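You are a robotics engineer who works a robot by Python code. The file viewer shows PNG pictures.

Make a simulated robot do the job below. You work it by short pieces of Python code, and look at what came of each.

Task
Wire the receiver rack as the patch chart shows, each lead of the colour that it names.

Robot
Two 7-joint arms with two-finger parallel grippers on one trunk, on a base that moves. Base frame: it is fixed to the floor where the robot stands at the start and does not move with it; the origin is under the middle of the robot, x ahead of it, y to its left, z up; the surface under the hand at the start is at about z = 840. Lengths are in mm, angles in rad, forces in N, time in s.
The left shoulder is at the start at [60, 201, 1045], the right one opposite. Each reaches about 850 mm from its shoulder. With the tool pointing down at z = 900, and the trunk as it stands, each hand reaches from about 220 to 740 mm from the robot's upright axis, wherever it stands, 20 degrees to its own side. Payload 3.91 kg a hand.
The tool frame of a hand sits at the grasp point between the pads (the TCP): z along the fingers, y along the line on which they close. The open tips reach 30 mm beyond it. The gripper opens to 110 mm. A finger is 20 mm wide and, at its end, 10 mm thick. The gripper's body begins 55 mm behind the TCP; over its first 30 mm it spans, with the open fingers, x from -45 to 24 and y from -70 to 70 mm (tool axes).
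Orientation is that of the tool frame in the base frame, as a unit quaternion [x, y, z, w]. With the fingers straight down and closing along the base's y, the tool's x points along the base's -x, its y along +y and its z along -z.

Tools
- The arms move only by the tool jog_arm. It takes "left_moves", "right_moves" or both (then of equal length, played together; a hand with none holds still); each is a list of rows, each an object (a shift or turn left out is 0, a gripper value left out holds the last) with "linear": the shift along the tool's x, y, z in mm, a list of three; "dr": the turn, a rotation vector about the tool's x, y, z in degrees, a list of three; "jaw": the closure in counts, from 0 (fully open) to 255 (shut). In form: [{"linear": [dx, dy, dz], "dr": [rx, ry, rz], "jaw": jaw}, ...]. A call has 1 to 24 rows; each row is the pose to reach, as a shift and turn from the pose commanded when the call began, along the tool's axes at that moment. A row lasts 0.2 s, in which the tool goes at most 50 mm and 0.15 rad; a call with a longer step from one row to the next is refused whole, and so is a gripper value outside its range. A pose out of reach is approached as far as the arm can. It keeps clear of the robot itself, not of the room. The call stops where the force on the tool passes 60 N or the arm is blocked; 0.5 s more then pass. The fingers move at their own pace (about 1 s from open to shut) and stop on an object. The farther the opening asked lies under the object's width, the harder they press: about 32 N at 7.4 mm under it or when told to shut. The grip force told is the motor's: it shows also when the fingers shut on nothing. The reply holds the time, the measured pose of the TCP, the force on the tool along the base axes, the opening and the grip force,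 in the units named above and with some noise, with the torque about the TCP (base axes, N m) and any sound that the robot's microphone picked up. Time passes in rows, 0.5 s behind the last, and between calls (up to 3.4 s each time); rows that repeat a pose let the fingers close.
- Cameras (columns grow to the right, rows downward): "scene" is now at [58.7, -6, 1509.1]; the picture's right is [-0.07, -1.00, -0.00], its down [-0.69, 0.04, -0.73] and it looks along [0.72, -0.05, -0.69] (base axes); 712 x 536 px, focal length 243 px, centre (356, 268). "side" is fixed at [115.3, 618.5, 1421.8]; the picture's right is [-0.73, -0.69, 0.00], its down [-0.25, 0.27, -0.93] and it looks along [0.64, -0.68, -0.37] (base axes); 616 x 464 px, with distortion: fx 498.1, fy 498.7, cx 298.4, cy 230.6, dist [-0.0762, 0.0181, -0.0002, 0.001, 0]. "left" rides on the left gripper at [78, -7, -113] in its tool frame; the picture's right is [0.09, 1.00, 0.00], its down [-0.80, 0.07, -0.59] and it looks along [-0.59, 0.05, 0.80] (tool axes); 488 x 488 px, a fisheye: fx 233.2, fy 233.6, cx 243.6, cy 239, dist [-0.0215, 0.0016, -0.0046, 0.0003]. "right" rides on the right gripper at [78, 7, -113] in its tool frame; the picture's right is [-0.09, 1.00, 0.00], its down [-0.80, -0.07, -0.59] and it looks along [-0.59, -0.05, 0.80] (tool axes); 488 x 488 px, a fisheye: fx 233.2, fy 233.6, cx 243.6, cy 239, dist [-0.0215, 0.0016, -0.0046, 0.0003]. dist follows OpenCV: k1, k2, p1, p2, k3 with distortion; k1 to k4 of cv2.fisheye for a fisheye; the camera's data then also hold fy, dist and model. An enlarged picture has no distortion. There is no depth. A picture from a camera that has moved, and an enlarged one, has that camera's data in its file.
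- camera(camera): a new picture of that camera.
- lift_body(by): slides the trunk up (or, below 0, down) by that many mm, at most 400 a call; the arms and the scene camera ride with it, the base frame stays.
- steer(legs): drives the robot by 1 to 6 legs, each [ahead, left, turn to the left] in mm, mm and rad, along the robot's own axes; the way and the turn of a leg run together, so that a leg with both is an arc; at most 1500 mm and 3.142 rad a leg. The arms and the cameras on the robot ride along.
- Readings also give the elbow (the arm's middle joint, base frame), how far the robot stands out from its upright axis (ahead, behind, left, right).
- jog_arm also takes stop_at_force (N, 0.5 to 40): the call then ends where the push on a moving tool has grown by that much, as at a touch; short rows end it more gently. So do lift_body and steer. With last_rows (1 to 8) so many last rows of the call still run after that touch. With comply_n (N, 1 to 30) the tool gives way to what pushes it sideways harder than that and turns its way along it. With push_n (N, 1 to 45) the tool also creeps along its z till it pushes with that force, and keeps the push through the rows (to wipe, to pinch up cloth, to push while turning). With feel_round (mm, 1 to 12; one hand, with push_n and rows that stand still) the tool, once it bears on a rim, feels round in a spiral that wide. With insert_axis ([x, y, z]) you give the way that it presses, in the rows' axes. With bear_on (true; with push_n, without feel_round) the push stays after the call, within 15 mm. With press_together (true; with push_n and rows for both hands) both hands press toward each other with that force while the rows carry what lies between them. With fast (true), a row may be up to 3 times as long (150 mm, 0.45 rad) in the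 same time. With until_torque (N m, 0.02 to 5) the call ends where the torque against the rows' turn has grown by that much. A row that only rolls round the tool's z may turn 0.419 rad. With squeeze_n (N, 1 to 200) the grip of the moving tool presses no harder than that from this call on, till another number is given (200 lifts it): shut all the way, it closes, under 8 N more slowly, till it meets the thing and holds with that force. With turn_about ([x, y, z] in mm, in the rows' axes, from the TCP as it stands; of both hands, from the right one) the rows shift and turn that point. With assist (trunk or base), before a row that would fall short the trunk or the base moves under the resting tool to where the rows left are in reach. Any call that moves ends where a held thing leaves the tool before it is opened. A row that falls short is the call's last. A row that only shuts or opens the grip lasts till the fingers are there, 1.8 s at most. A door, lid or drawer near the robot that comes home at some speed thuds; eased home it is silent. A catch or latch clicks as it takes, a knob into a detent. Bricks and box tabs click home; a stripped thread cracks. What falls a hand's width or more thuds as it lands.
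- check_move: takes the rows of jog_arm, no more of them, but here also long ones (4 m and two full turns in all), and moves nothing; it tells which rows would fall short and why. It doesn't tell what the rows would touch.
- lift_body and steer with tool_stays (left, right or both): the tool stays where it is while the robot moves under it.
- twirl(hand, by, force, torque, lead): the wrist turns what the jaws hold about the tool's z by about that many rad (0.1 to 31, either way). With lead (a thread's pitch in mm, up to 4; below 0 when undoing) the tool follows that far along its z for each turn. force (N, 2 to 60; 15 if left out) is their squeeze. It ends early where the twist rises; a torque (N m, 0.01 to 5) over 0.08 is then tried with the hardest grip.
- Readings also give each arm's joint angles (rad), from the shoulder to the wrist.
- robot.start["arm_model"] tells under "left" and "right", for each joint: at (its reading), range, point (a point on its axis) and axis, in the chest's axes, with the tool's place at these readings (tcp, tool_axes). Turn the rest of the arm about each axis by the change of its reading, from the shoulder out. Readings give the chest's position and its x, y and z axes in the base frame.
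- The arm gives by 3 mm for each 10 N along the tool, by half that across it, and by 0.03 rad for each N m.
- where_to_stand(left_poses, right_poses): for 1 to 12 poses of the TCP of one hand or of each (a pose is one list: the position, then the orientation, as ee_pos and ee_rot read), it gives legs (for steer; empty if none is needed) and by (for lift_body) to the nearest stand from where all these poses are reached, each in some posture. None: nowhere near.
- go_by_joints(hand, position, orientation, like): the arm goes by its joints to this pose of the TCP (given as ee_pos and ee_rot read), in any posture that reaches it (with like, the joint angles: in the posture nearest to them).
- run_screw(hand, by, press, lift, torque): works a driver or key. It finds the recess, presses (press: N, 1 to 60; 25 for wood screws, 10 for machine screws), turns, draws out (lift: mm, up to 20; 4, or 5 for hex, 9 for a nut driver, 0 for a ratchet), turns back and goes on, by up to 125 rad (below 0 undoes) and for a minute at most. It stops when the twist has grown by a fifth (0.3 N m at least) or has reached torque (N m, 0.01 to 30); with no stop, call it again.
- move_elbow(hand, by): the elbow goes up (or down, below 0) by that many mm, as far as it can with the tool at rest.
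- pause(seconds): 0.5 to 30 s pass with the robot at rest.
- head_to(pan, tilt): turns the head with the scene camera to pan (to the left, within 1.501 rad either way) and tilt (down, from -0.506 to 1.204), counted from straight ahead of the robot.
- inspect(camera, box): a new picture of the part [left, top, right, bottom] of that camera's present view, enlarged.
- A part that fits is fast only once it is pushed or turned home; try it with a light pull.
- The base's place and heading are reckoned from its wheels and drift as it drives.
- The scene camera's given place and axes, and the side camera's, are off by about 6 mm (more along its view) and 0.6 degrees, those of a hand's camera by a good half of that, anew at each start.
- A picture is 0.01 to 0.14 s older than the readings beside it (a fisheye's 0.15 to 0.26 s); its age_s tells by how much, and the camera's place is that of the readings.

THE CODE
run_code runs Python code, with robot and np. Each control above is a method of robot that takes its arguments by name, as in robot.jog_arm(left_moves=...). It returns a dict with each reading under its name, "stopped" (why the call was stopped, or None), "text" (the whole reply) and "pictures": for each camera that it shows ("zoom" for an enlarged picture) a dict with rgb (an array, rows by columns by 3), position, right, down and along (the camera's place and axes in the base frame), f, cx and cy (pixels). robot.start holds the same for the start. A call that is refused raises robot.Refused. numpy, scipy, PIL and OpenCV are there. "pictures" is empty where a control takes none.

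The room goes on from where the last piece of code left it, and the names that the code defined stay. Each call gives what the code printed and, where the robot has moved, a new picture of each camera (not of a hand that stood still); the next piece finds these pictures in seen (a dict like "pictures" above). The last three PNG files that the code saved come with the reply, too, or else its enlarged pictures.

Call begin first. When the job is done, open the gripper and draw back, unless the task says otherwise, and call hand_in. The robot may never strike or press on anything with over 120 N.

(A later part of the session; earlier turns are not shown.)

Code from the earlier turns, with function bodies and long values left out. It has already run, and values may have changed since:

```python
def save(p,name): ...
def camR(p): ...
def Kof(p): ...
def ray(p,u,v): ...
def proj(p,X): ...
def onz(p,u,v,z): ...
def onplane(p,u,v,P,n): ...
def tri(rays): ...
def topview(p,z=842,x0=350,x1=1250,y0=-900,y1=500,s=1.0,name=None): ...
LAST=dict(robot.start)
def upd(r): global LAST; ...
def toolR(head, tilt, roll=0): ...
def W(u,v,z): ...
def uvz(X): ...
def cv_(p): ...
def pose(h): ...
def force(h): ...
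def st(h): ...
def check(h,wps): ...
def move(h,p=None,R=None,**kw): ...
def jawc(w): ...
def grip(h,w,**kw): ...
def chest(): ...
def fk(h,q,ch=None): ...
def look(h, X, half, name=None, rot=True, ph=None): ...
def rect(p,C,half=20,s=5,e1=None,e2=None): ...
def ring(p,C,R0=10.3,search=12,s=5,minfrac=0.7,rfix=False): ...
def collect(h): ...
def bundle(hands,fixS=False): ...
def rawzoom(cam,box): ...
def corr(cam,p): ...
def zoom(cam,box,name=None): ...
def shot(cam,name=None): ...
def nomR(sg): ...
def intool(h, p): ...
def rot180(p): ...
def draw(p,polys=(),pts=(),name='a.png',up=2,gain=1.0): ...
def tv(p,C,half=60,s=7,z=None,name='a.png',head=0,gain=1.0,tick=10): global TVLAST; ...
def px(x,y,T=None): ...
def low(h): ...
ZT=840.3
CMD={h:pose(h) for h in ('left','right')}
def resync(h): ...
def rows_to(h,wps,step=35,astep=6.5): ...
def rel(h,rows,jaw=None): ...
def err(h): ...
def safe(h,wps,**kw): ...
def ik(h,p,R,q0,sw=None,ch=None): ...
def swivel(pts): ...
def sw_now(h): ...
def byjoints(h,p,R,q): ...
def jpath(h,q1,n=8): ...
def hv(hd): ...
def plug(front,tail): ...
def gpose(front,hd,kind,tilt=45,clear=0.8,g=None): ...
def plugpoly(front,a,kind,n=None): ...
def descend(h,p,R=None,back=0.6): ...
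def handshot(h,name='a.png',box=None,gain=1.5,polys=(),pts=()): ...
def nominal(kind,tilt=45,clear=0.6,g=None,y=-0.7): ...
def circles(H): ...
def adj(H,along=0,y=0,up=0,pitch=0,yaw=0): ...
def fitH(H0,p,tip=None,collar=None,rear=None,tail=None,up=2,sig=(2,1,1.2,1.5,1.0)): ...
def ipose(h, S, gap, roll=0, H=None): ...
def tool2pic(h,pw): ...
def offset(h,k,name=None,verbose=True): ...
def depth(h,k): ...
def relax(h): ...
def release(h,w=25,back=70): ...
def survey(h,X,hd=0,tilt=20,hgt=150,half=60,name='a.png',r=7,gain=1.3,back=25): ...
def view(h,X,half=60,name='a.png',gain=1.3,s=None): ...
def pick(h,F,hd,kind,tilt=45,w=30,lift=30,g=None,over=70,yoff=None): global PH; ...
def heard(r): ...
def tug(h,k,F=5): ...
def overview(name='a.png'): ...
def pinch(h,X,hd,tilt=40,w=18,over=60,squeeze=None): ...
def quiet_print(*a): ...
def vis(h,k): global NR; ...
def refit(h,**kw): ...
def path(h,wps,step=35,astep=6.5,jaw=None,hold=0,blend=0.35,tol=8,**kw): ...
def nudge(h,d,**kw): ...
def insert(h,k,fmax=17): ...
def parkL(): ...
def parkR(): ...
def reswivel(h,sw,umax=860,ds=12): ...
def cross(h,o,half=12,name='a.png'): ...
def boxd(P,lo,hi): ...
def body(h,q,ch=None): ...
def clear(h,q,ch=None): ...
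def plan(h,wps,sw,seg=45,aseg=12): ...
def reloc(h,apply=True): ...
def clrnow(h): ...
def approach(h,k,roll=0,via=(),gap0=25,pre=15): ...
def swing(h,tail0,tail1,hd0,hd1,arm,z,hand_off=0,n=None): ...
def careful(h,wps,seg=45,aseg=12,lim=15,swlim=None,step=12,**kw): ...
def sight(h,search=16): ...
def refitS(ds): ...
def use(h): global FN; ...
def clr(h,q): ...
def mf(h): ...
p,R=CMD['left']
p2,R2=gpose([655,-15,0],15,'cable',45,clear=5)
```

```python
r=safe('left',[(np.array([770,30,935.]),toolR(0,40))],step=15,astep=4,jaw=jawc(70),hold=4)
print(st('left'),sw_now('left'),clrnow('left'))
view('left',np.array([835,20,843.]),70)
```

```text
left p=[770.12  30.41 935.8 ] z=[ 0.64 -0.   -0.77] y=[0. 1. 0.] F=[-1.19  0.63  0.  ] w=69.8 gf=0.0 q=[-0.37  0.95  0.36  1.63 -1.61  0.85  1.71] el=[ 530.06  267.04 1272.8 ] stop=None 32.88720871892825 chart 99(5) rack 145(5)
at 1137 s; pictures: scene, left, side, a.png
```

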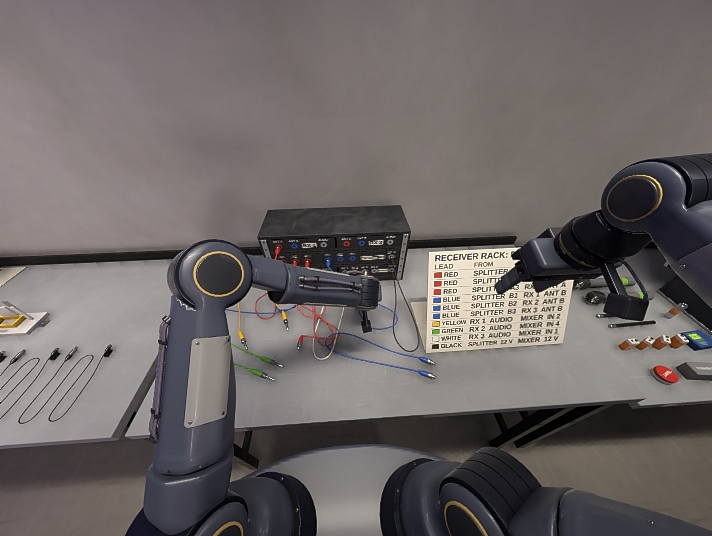

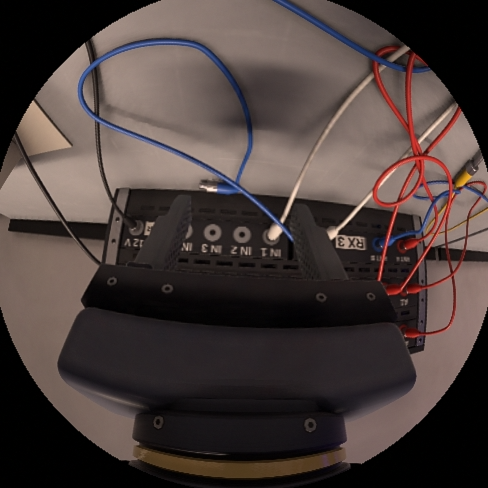

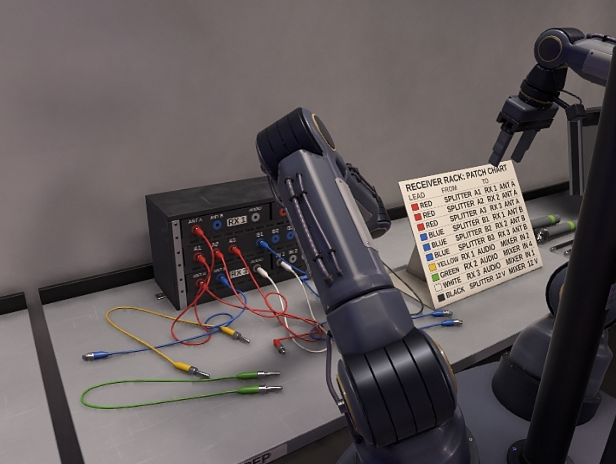

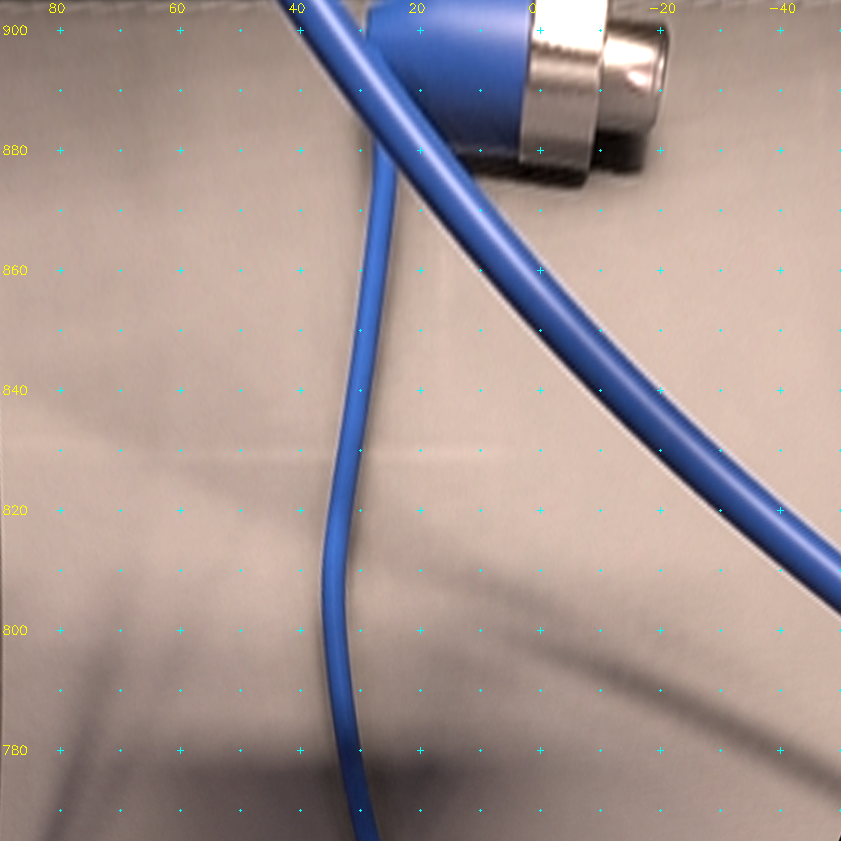

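```python
pA,RA=gpose([770,30,0],0,'cable',45,clear=12); pB,RB=gpose([850,28.5,0],-4,'cable',45,clear=6); pC,_=gpose([850,28.5,0],-4,'cable',45,clear=0.5)
r=safe('left',[(pA+[-5,0,35],RA),(pA,RA),(pB,RB)],step=10,astep=3,jaw=jawc(20),stop_at_force=4,hold=2)
print(st('left'),sw_now('left'),clrnow('left'),low('left'))
draw(look('left',np.array([860,28,845.]),50),[],gain=1.5,name='a.png',up=1)
if not r['stopped']:
    descend('left',pC,RB,back=0.3); grip('left',0); print('width',LAST['left_grip_width'])
    if 1.5<LAST['left_grip_width']<6:
        nudge('left',[0,0,4],step=4)
        pD,RD=gpose([735,20,0],0,'cable',45,clear=6)
        r=safe('left',[(pD,RD)],step=8,astep=2,stop_at_force=4)
        nudge('left',[0,0,62],step=6,hold=6)
        print(st('left'),low('left'))
        draw(look('left',np.array([770,20,870.]),60),[],gain=1.5,name='b.png',up=1)
```

```text
left p=[836.97  29.39 874.5 ] z=[ 0.71 -0.05 -0.7 ] y=[0.07 1.   0.  ] F=[ 0.46 -0.61 -0.6 ] w=19.8 gf=0.0 q=[-0.34  1.14  0.25  1.46 -1.86  0.69  1.79] el=[ 564.74  243.76 1219.  ] stop=None 30.710235324033675 chart 125(6) rack 81(5) 846.2012282234236
STOPPED stopped in row 6 (left hand): the force on the tool changed by as much as w
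touch 844.8
width 0.0
at 1151 s; pictures: scene, left, side, a.png
```

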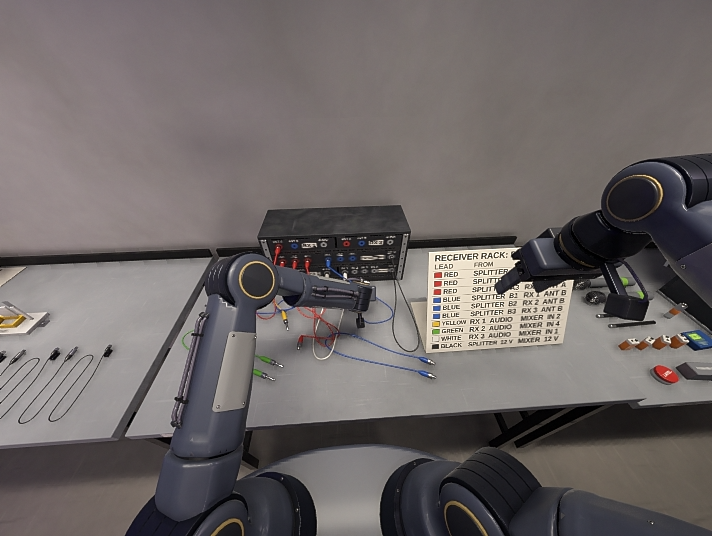

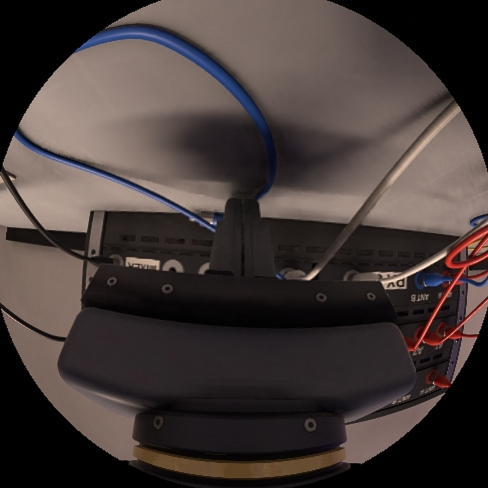

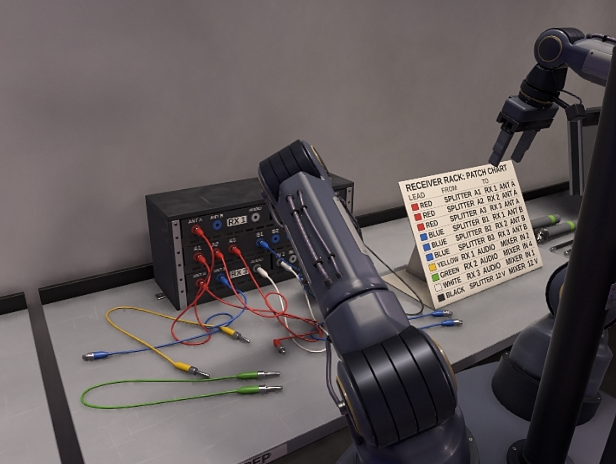

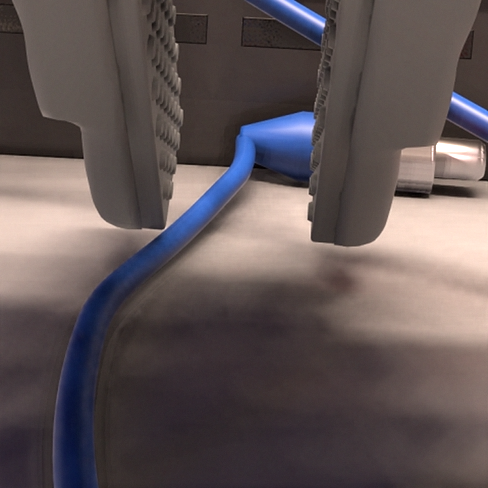

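```python
nudge('left',[0,0,4],step=4); grip('left',26)
pB,RB=gpose([853,34,0],-10,'cable',45,clear=7); pC,_=gpose([853,34,0],-10,'cable',45,clear=0.5)
r=safe('left',[(pB,RB)],step=5,astep=2,stop_at_force=4,hold=3)
print(st('left'),sw_now('left'),clrnow('left'),low('left'))
p_=look('left',np.array([860,32,845.]),50)
draw(p_,[np.array([[853,34,842.3]])+np.outer([-15,15],hv(-10)),np.array([[853,34,842.3]])+np.outer([-13,13],hv(80))],gain=1.5,name='a.png',up=1)
```

```text
left p=[840.    37.05 874.9 ] z=[ 0.69 -0.12 -0.71] y=[0.17 0.99 0.  ] F=[ 0.9  -0.29 -0.2 ] w=25.9 gf=0.1 q=[-0.29  1.11  0.24  1.49 -1.89  0.59  1.72] el=[ 563.53  258.92 1223.4 ] stop=None 30.771215168181552 chart 137(6) rack 73(5) 846.4567214422686
at 1154 s; pictures: scene, left, side, a.png
```

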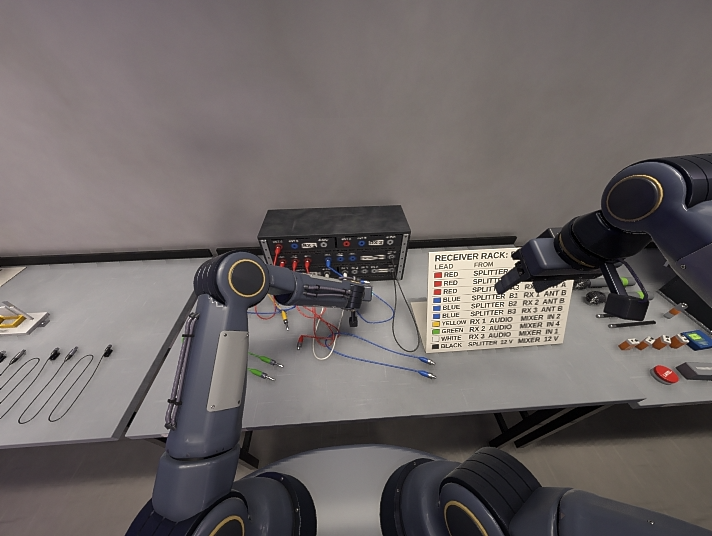

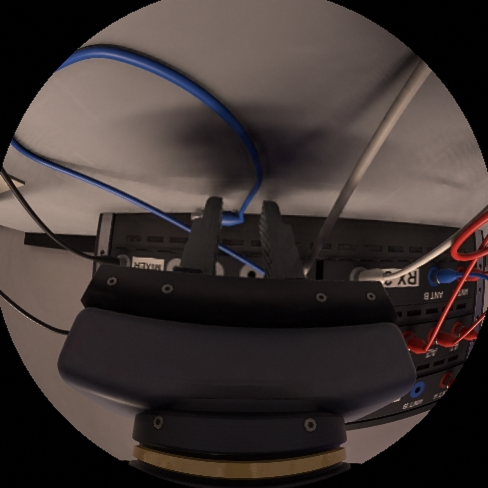

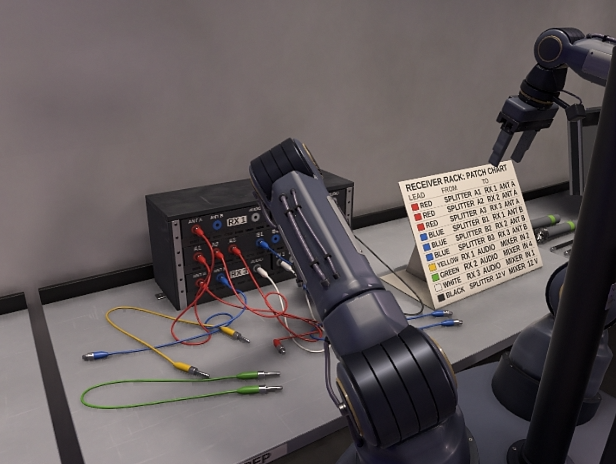

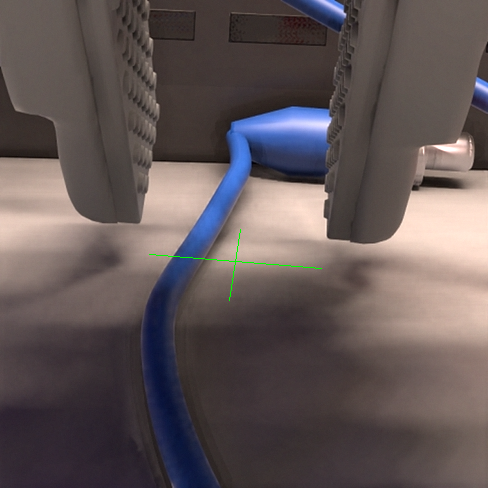

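```python
pB,RB=gpose([860,37,0],-12,'cable',45,clear=7); pC,_=gpose([860,37,0],-12,'cable',45,clear=0.5)
r=safe('left',[(pB,RB)],step=4,astep=2,stop_at_force=4,hold=1)
descend('left',pC,RB,back=0.3); grip('left',0); print('width',LAST['left_grip_width'])
if 1.5<LAST['left_grip_width']<6:
    nudge('left',[0,0,4],step=4)
    pD,RD=gpose([730,20,0],0,'cable',45,clear=6)
    r=safe('left',[(pD,RD)],step=8,astep=2,stop_at_force=4)
    nudge('left',[0,0,64],step=6,hold=6)
    print(st('left'),low('left'))
    draw(look('left',np.array([765,20,875.]),60),[],gain=1.5,name='b.png',up=1)
```

```text
STOPPED stopped in row 10 (left hand): the force on the tool changed by as much as 
touch 839.1
width 2.1
left p=[715.09  19.64 938.9 ] z=[ 0.71  0.   -0.71] y=[-0.  1.  0.] F=[ 0.24 -0.15  0.4 ] w=2.1 gf=32.2 q=[-0.46  0.91  0.36  1.82 -1.77  0.94  2.  ] el=[ 511.7   248.12 1286.9 ] stop=None 910.6180618631827
at 1169 s; pictures: scene, left, side, b.png
```

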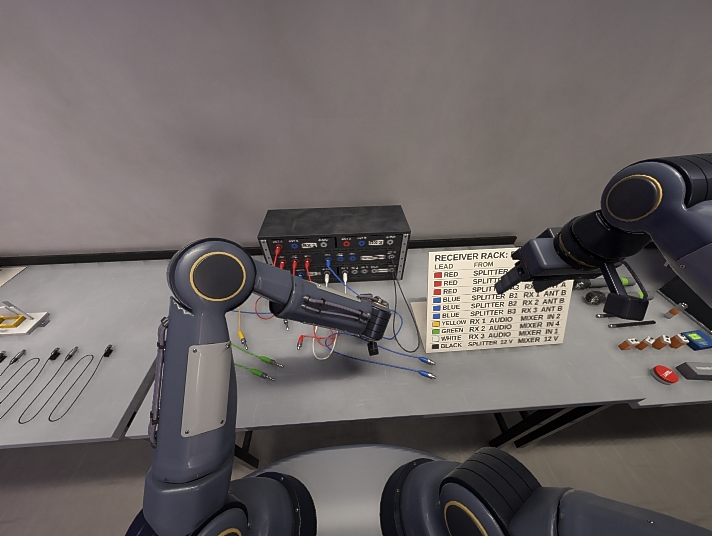

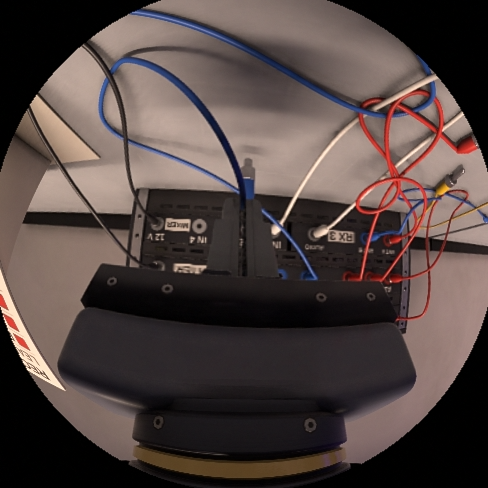

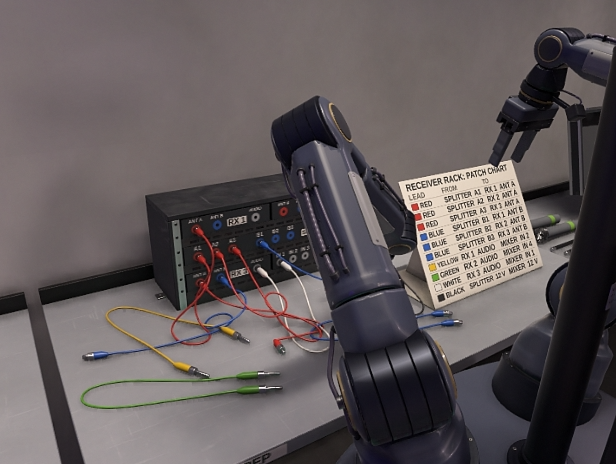

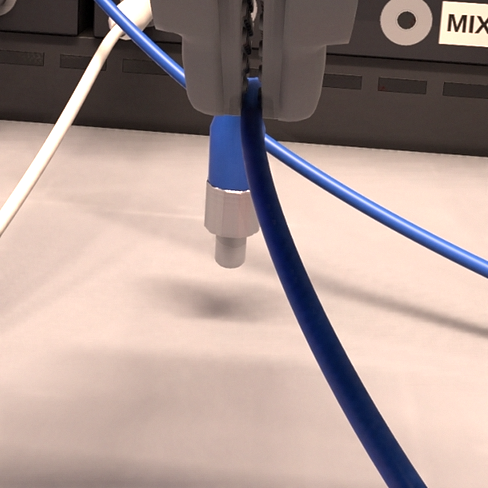

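```python
p,R=CMD['left']; h0=low('left')-ZT
nudge('left',[15,0,0],step=4,hold=5)
r=safe('left',[(p+[du,0,hh-h0],R) for du,hh in [(12,61),(-5,53),(-25,40),(-38,22),(-45,3)]],step=4,astep=2,stop_at_force=4,hold=2)
print(st('left'),low('left'))
draw(look('left',np.array([745,20,848.]),50),[],gain=1.5,name='b.png',up=1)
```

```text
left p=[668.74  18.25 870.6 ] z=[ 0.71  0.   -0.71] y=[-0.  1.  0.] F=[0.32 0.39 0.  ] w=2.1 gf=32.3 q=[-0.51  1.04  0.32  1.94 -1.96  1.01  2.31] el=[ 532.29  213.59 1262.9 ] stop=None 842.3180618631827
at 1179 s; pictures: scene, left, side, b.png
```

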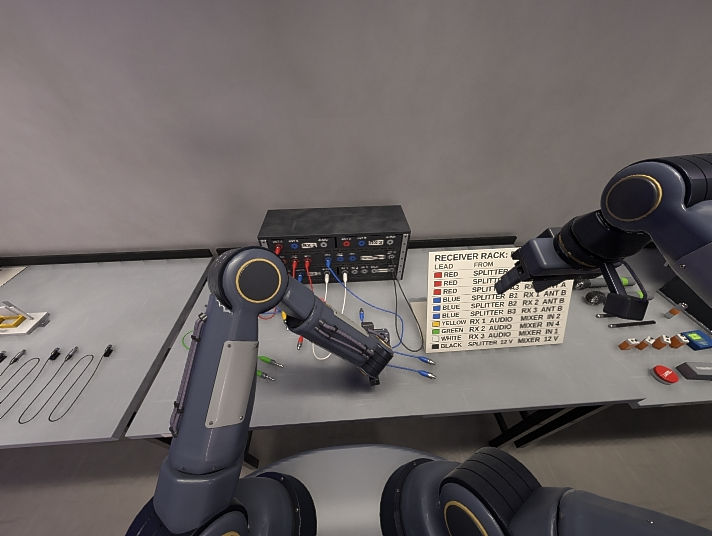

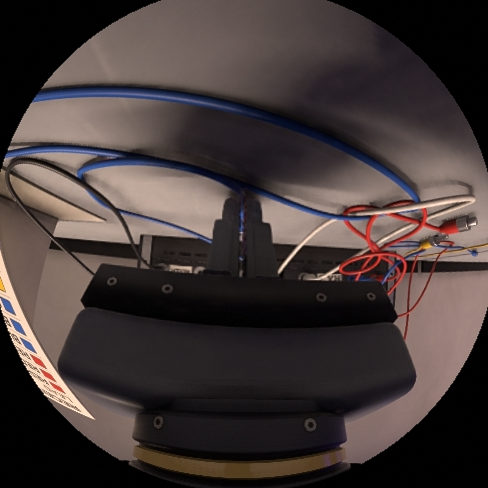

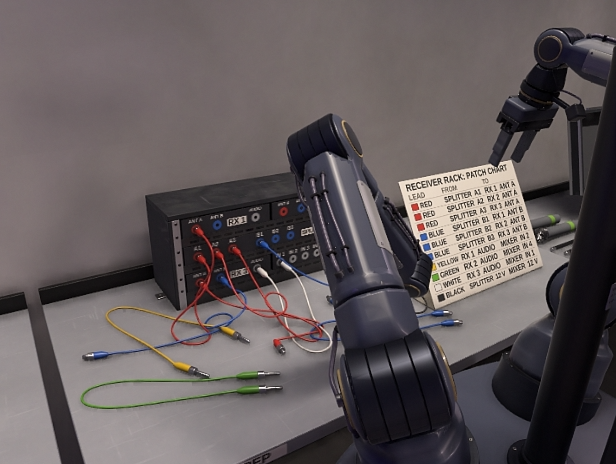

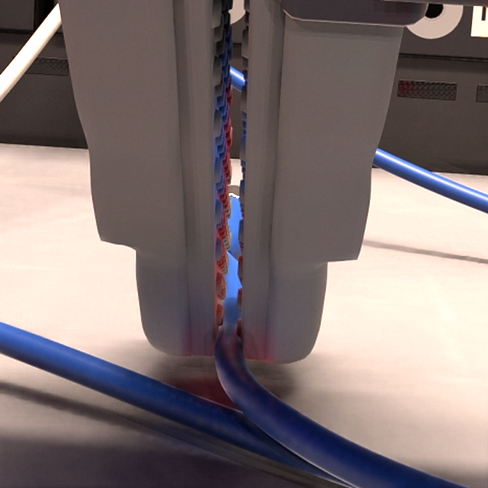

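```python
nudge('left',[0,0,-1.0],step=1)
grip('left',24); upd(robot.pause(seconds=1))
print(st('left'),low('left'))
pp=look('left',np.array([735,20,847.]),45)
draw(pp,[plugpoly(np.array([762,20,ZT+6.9]),hv(0),'bnc')],gain=1.5,name='b.png',up=2)
pq=look('scene',np.array([740,20,847.]),60); tv(pq,np.array([740,20,847.]),half=60,s=7,gain=1.3,name='a.png',tick=10)
```

```text
left p=[670.27  18.74 869.6 ] z=[ 0.71 -0.   -0.7 ] y=[ 0.  1. -0.] F=[-0.15  0.58  0.1 ] w=23.8 gf=0.0 q=[-0.5   1.04  0.32  1.94 -1.97  1.    2.32] el=[ 530.61  215.33 1258.7 ] stop=None 841.2912229196497
at 1181 s; pictures: scene, left, side, b.png, a.png
```

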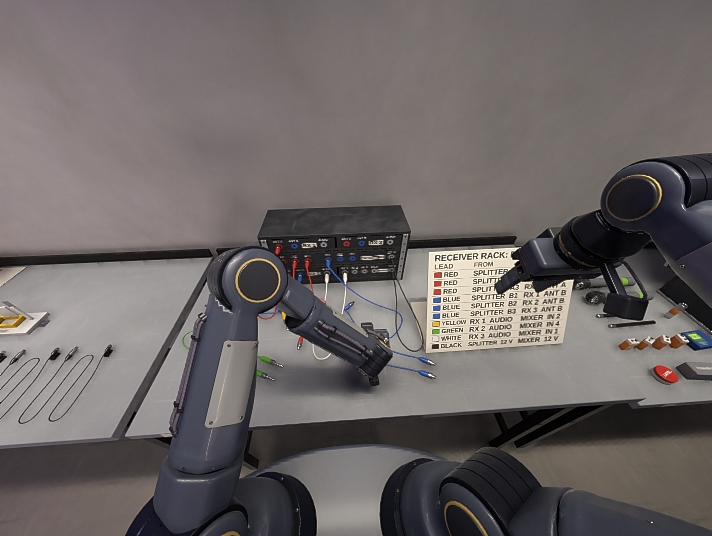

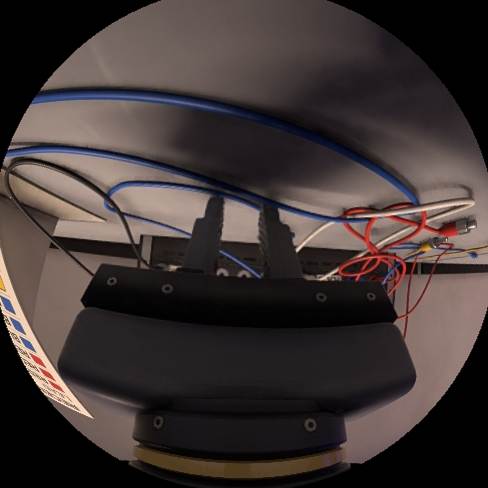

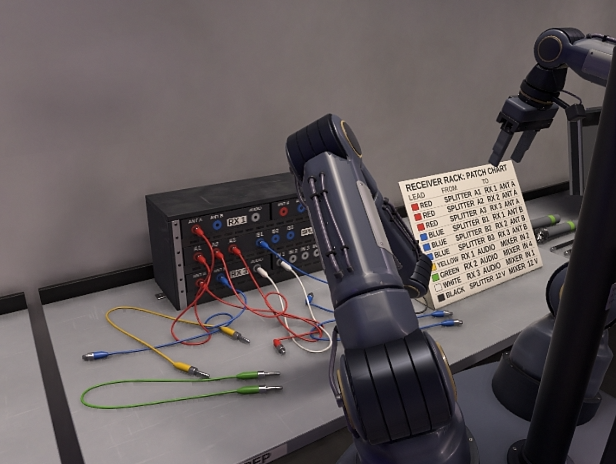

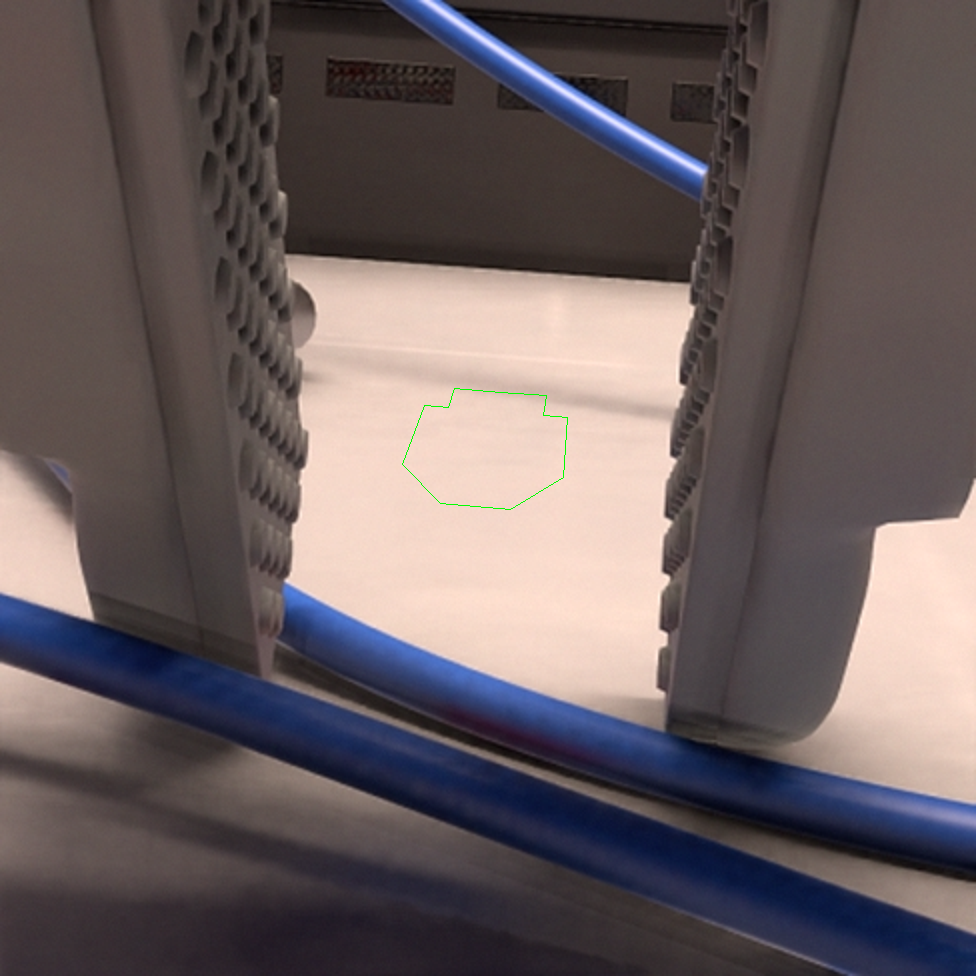

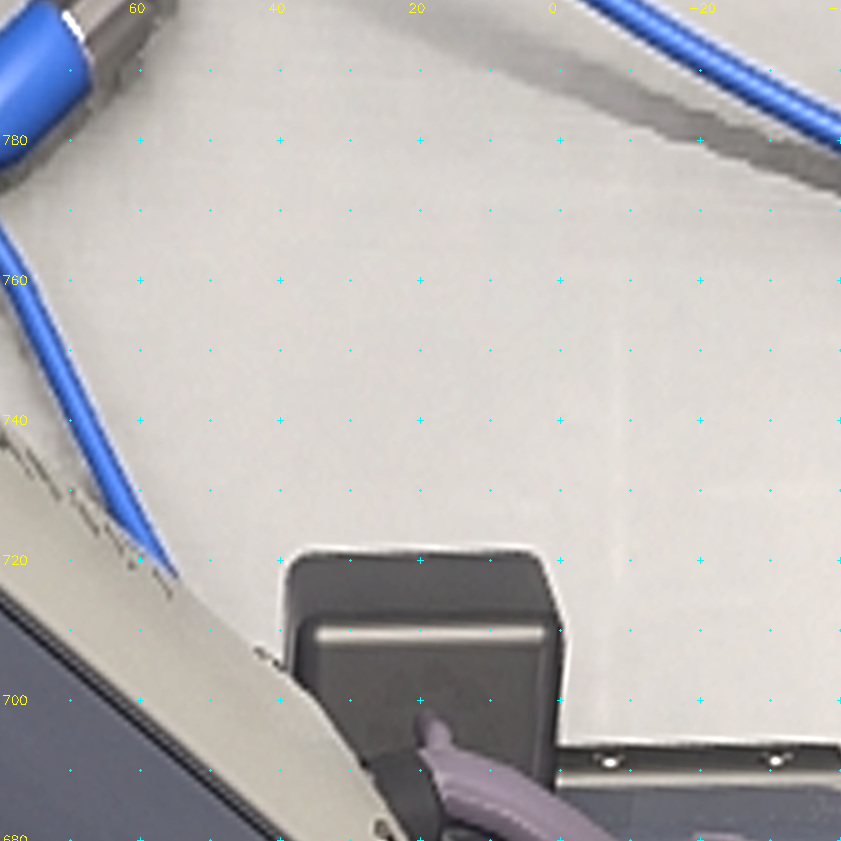

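```python
nudge('left',[0,0,30],step=3)
r=safe('left',[(np.array([690,30,930.]),toolR(-5,40)),(np.array([735,65,965.]),toolR(-15,35))],step=15,astep=4,jaw=jawc(70),hold=6)
print(st('left'),sw_now('left'),clrnow('left'))
view('left',np.array([795,75,847.]),70)
```

```text
left p=[734.47  65.82 965.  ] z=[ 0.55 -0.15 -0.82] y=[ 0.26  0.97 -0.  ] F=[-0.53  0.49  0.4 ] w=69.9 gf=0.0 q=[-0.21  0.74  0.45  1.8  -1.43  0.68  1.31] el=[ 498.28  325.69 1304.1 ] stop=None 34.33646714846337 chart 141(5) rack 157(5)
at 1187 s; pictures: scene, left, side, a.png
```

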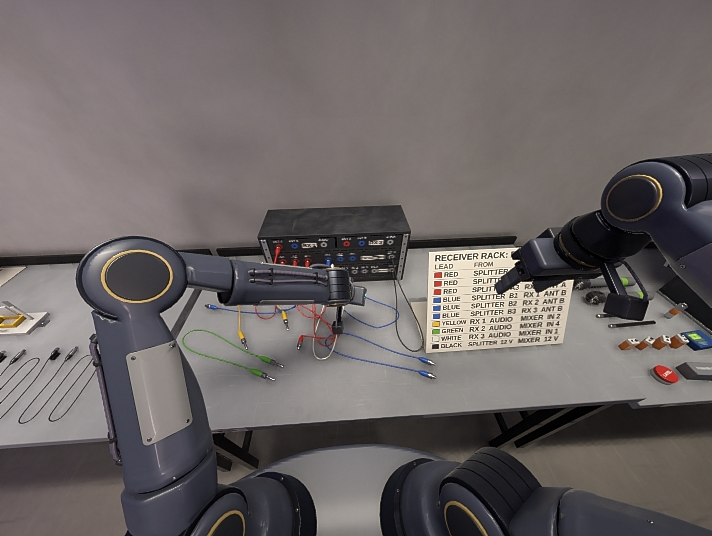

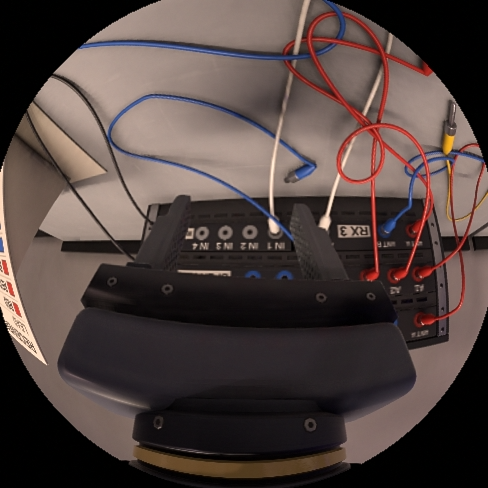

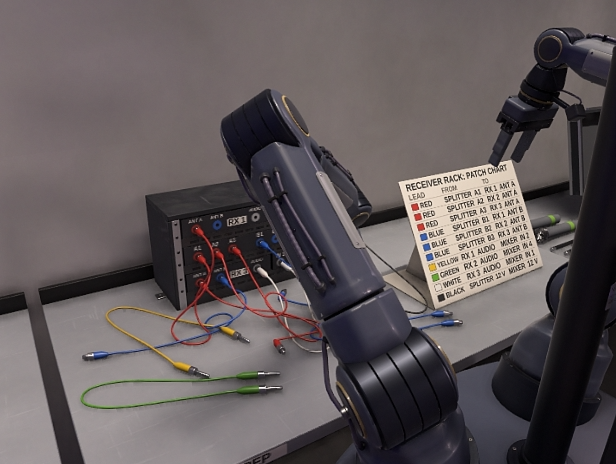

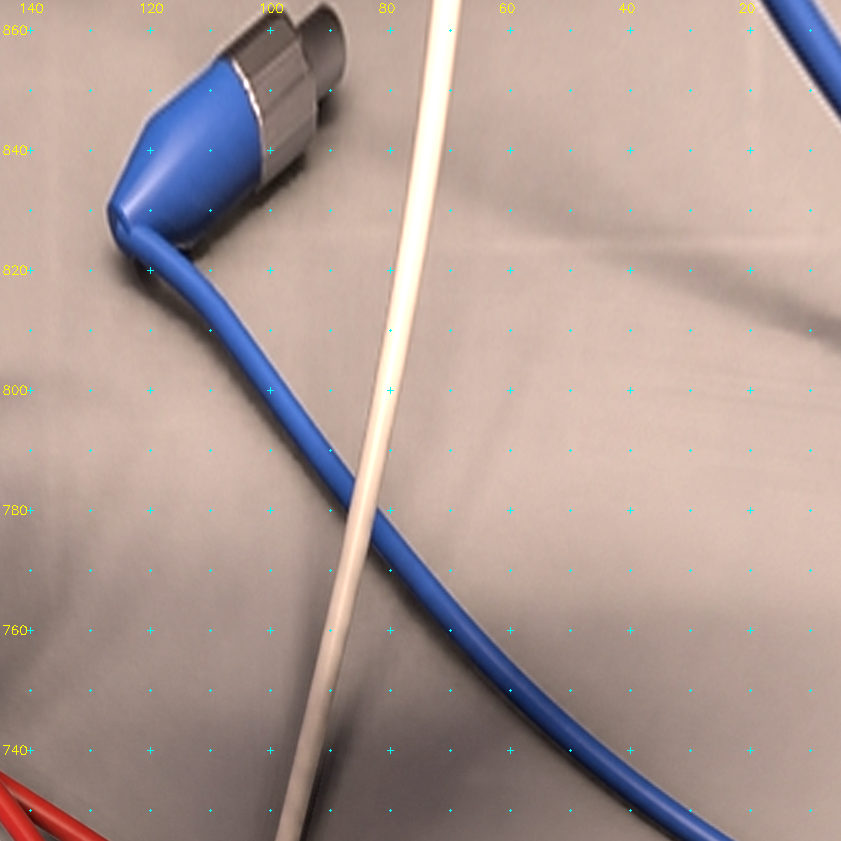

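```python
pA,RA=gpose([750,58,0],38,'cable',45,clear=8); pB,RB=gpose([808,106,0],38,'cable',45,clear=5)
q,e=ik('left',pB,RB,LAST['left_joint angles'],30); print(q,e,clear('left',q))
r=safe('left',[(np.array([720,35,950.]),toolR(20,42)),(pA+[0,0,30],RA),(pA,RA)],step=15,astep=4,jaw=jawc(20),hold=1)
r=safe('left',[(pB,RB)],step=6,astep=3,stop_at_force=3,hold=3)
print(st('left'),sw_now('left'),clrnow('left'),low('left'))
C=np.array([[808,106,842.3]])
draw(look('left',np.array([820,113,845.]),45),[C+np.outer([-15,20],hv(38)),C+np.outer([-10,10],hv(128)),C+20*hv(38)+np.outer([-10,10],hv(128))],gain=1.5,name='a.png',up=2)
```

```text
[-0.41  1.18  0.24  1.4  -1.55  1.19  2.17] 0.0005427995330324236 chart 100(3) rack 81(5)
left p=[797.36  96.28 873.8 ] z=[ 0.56  0.43 -0.71] y=[-0.62  0.79 -0.  ] F=[-0.73  0.02  0.  ] w=20.1 gf=0.1 q=[-0.45  1.17  0.17  1.41 -1.5   1.15  2.17] el=[ 554.77  205.29 1222.1 ] stop=None 26.05468928275152 chart 100(3) rack 82(5) 845.4179378344784
at 1194 s; pictures: scene, left, side, a.png
```

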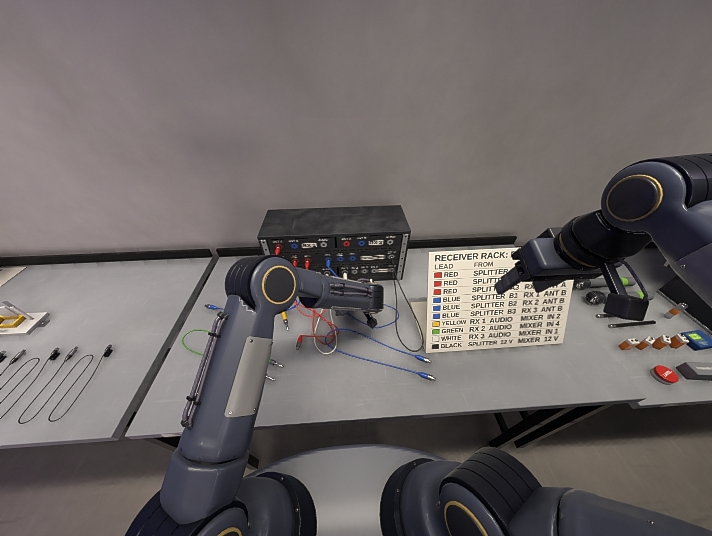

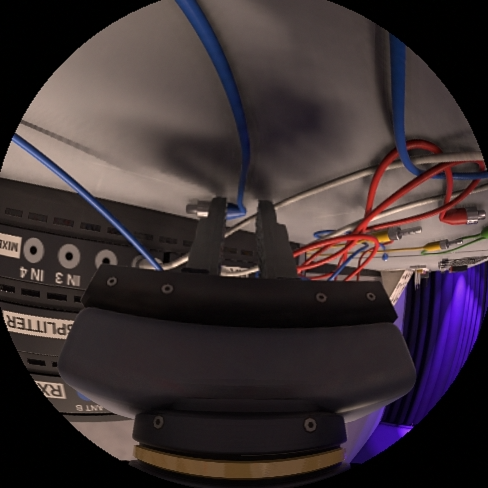

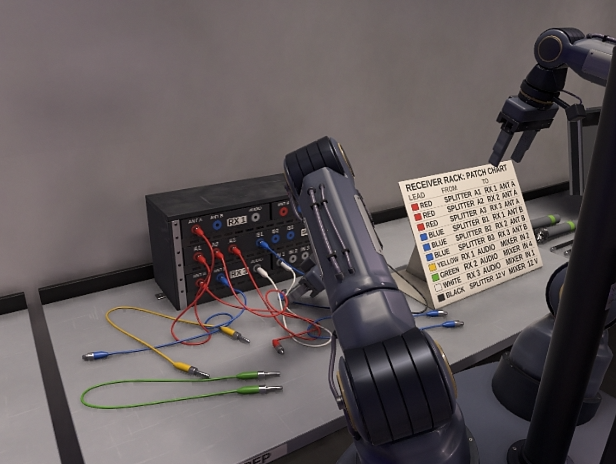

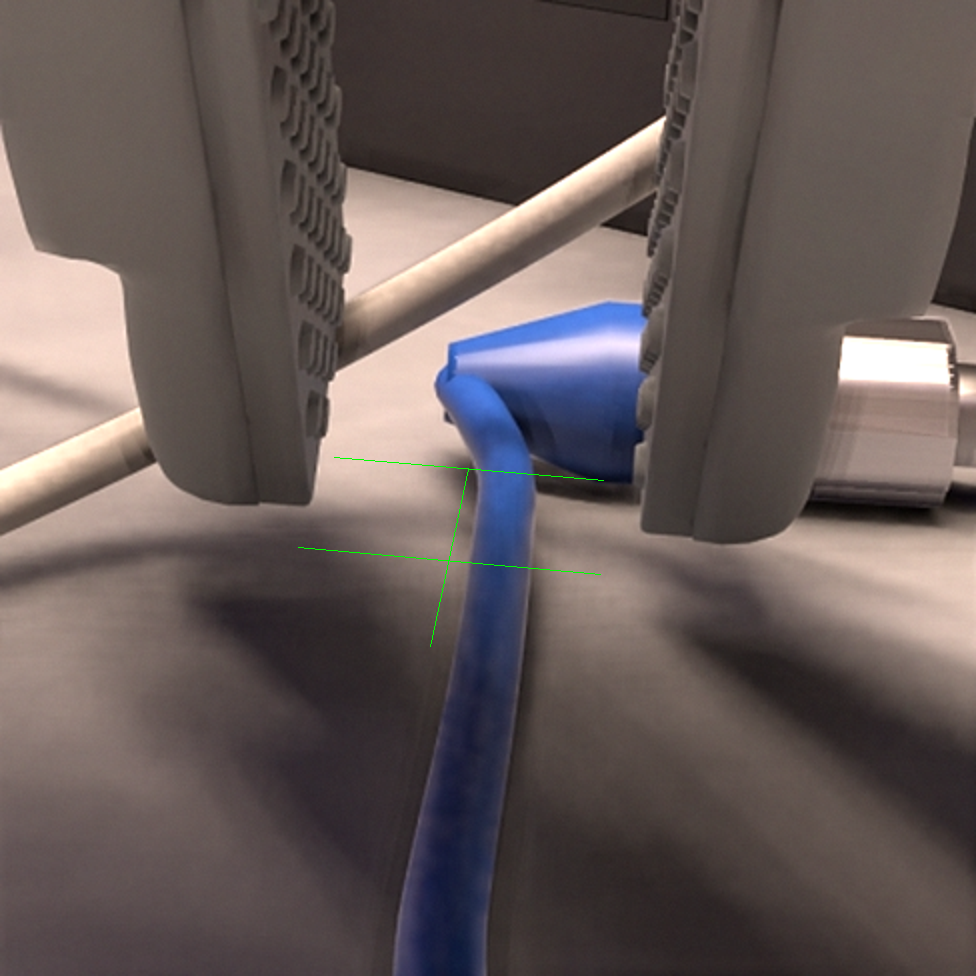

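```python
Xp=np.array([808,106,0.])+4*hv(38)-2*hv(128)
pC,RB=gpose(Xp,38,'cable',45,clear=0.5)
descend('left',pC,RB,back=0.3); grip('left',0); print('width',LAST['left_grip_width'])
if 1.5<LAST['left_grip_width']<6:
    nudge('left',[0,0,3],step=3)
    pD,RD=gpose([750,50,0],42,'cable',45,clear=4); pE,RE=gpose([725,18,0],48,'cable',45,clear=4)
    r=safe('left',[(pD,RD),(pE,RE)],step=8,astep=2,stop_at_force=4)
    nudge('left',[0,0,60],step=6,hold=6)
    print(st('left'),low('left'),clrnow('left'))
    draw(look('left',np.array([740,35,875.]),60),[],gain=1.5,name='b.png',up=1)
```

```text
STOPPED stopped in row 10 (left hand): the force on the tool changed by as much as 
touch 841.5
width 3.2
STOPPED stopped in row 5 (left hand): the force on the tool changed by as much as w
left p=[780.24  77.36 930.6 ] z=[ 0.55  0.45 -0.71] y=[-0.63  0.77  0.  ] F=[ 4.07 -1.87 -3.3 ] w=3.6 gf=32.5 q=[-0.52  1.08  0.2   1.41 -1.39  1.24  2.1 ] el=[ 534.64  205.   1253.7 ] stop=None 902.2767568442929 chart 90(3) rack 97(5)
at 1205 s; pictures: scene, left, side, b.png
```

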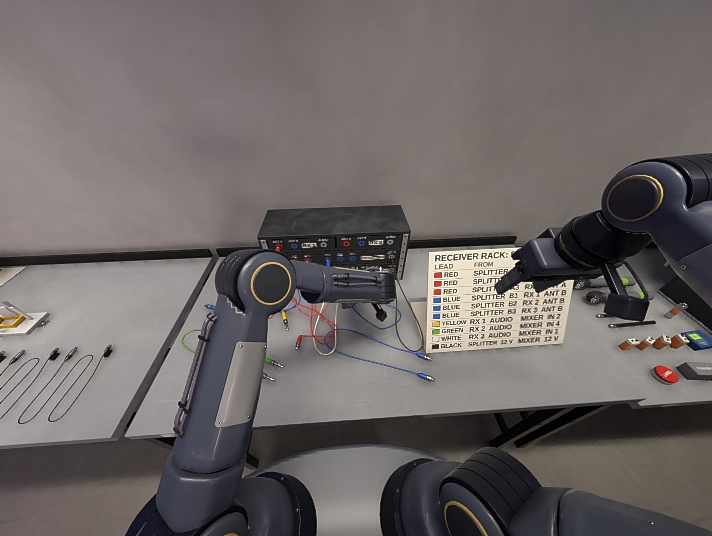

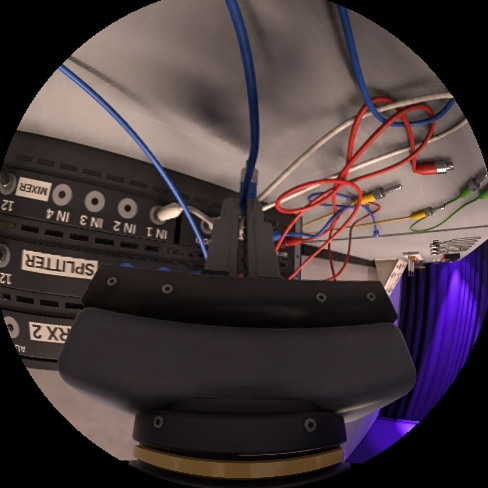

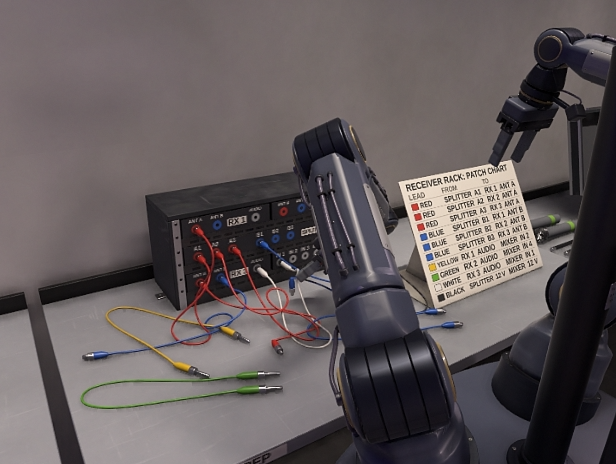

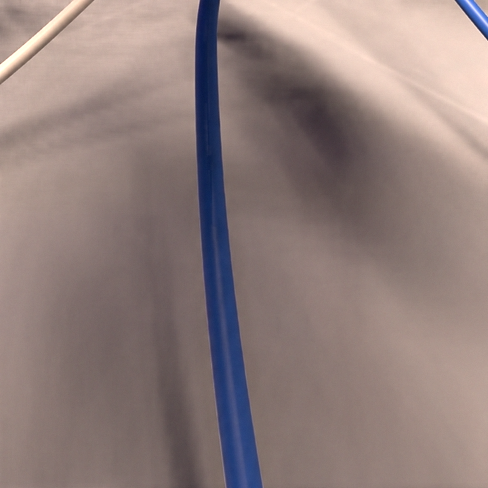

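```python
nudge('left',[8,0,-5],step=2,hold=2); print(mf('left'))
draw(rot180(zoom('left',[140,130,340,300])),[],gain=1.6,name='a.png',up=2)
draw(look('side',np.array([830,85,890.]),70),[],gain=1.3,name='b.png',up=1)
```

```text
[-1.06  0.4  -0.31]
at 1210 s; pictures: scene, left, side, a.png, b.png
```

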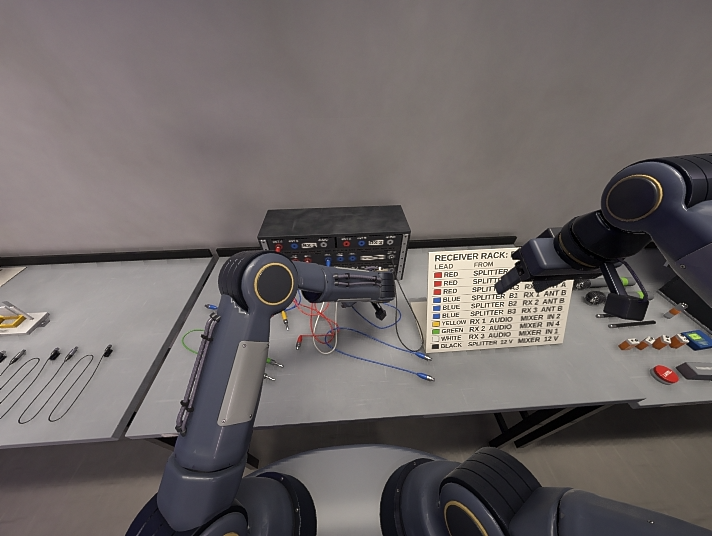

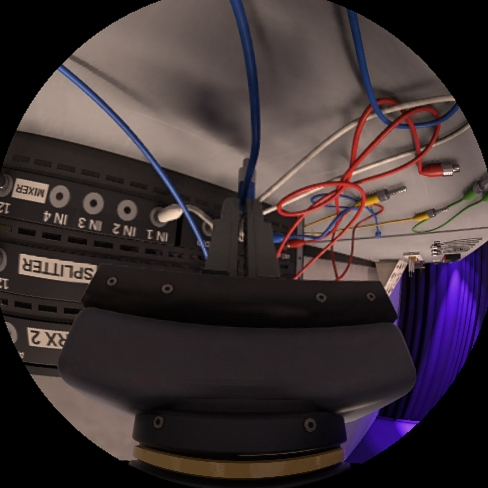

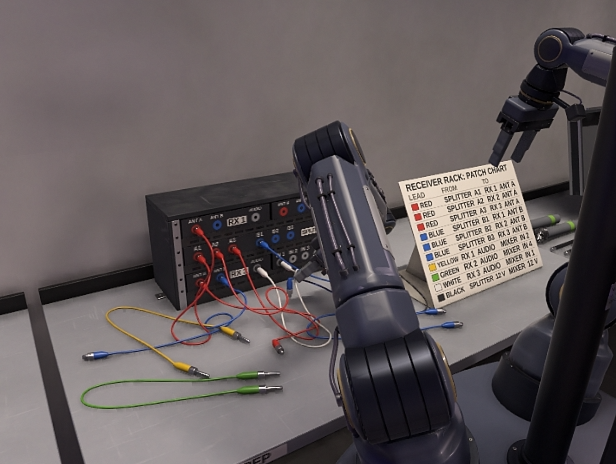

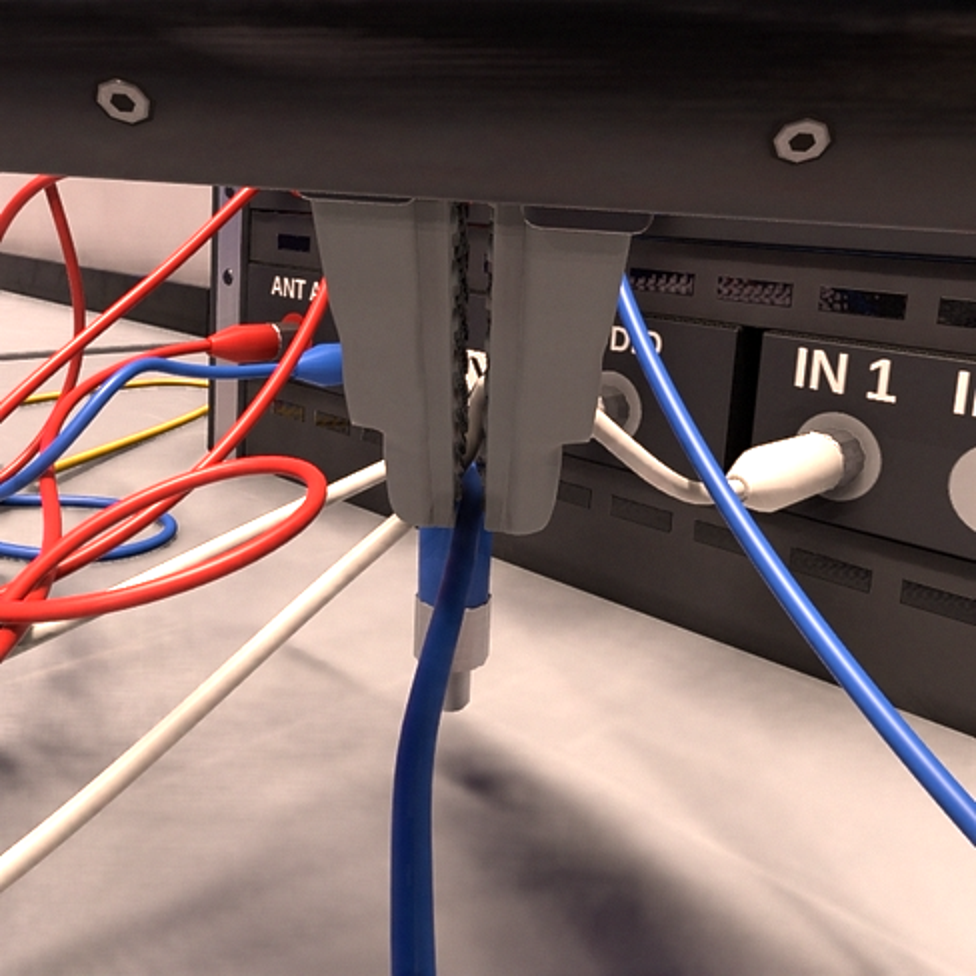

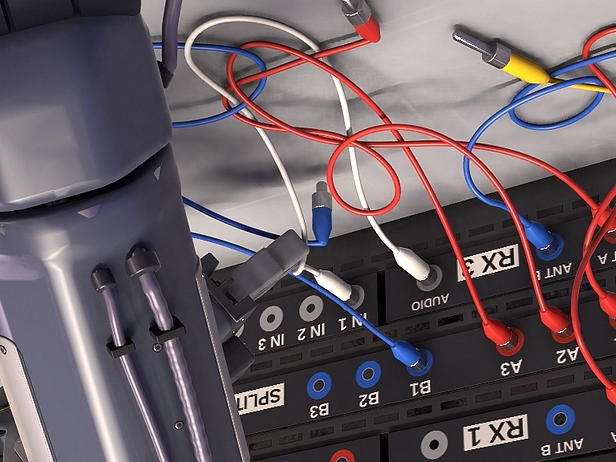

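```python
r=nudge('left',[0,0,0.01],hold=6,jaw=255,squeeze_n=2); print(st('left'))
for i in range(5):
    r=nudge('left',-hv(30)*6+[0,0,-1],step=1.5,stop_at_force=2.5); f=mf('left'); print(f,LAST['left_grip_width'],LAST['left_gripper_force'])
    if np.linalg.norm(f)>3: break
draw(rot180(zoom('left',[140,130,340,300])),[],gain=1.6,name='a.png',up=2)
```

```text
left p=[786.61  78.23 926.6 ] z=[ 0.55  0.45 -0.71] y=[-0.63  0.77  0.01] F=[-1.31  0.29 -0.2 ] w=3.5 gf=3.6 q=[-0.52  1.09  0.19  1.39 -1.4   1.23  2.09] el=[ 532.97  205.1  1250.6 ] stop=None
[-0.12 -0.03 -0.56] 3.9 3.6
[ 1.46 -0.12 -0.87] 4.4 3.5
[ 3.11 -0.51 -1.33] 4.9 4.4
at 1218 s; pictures: scene, left, side, a.png
```

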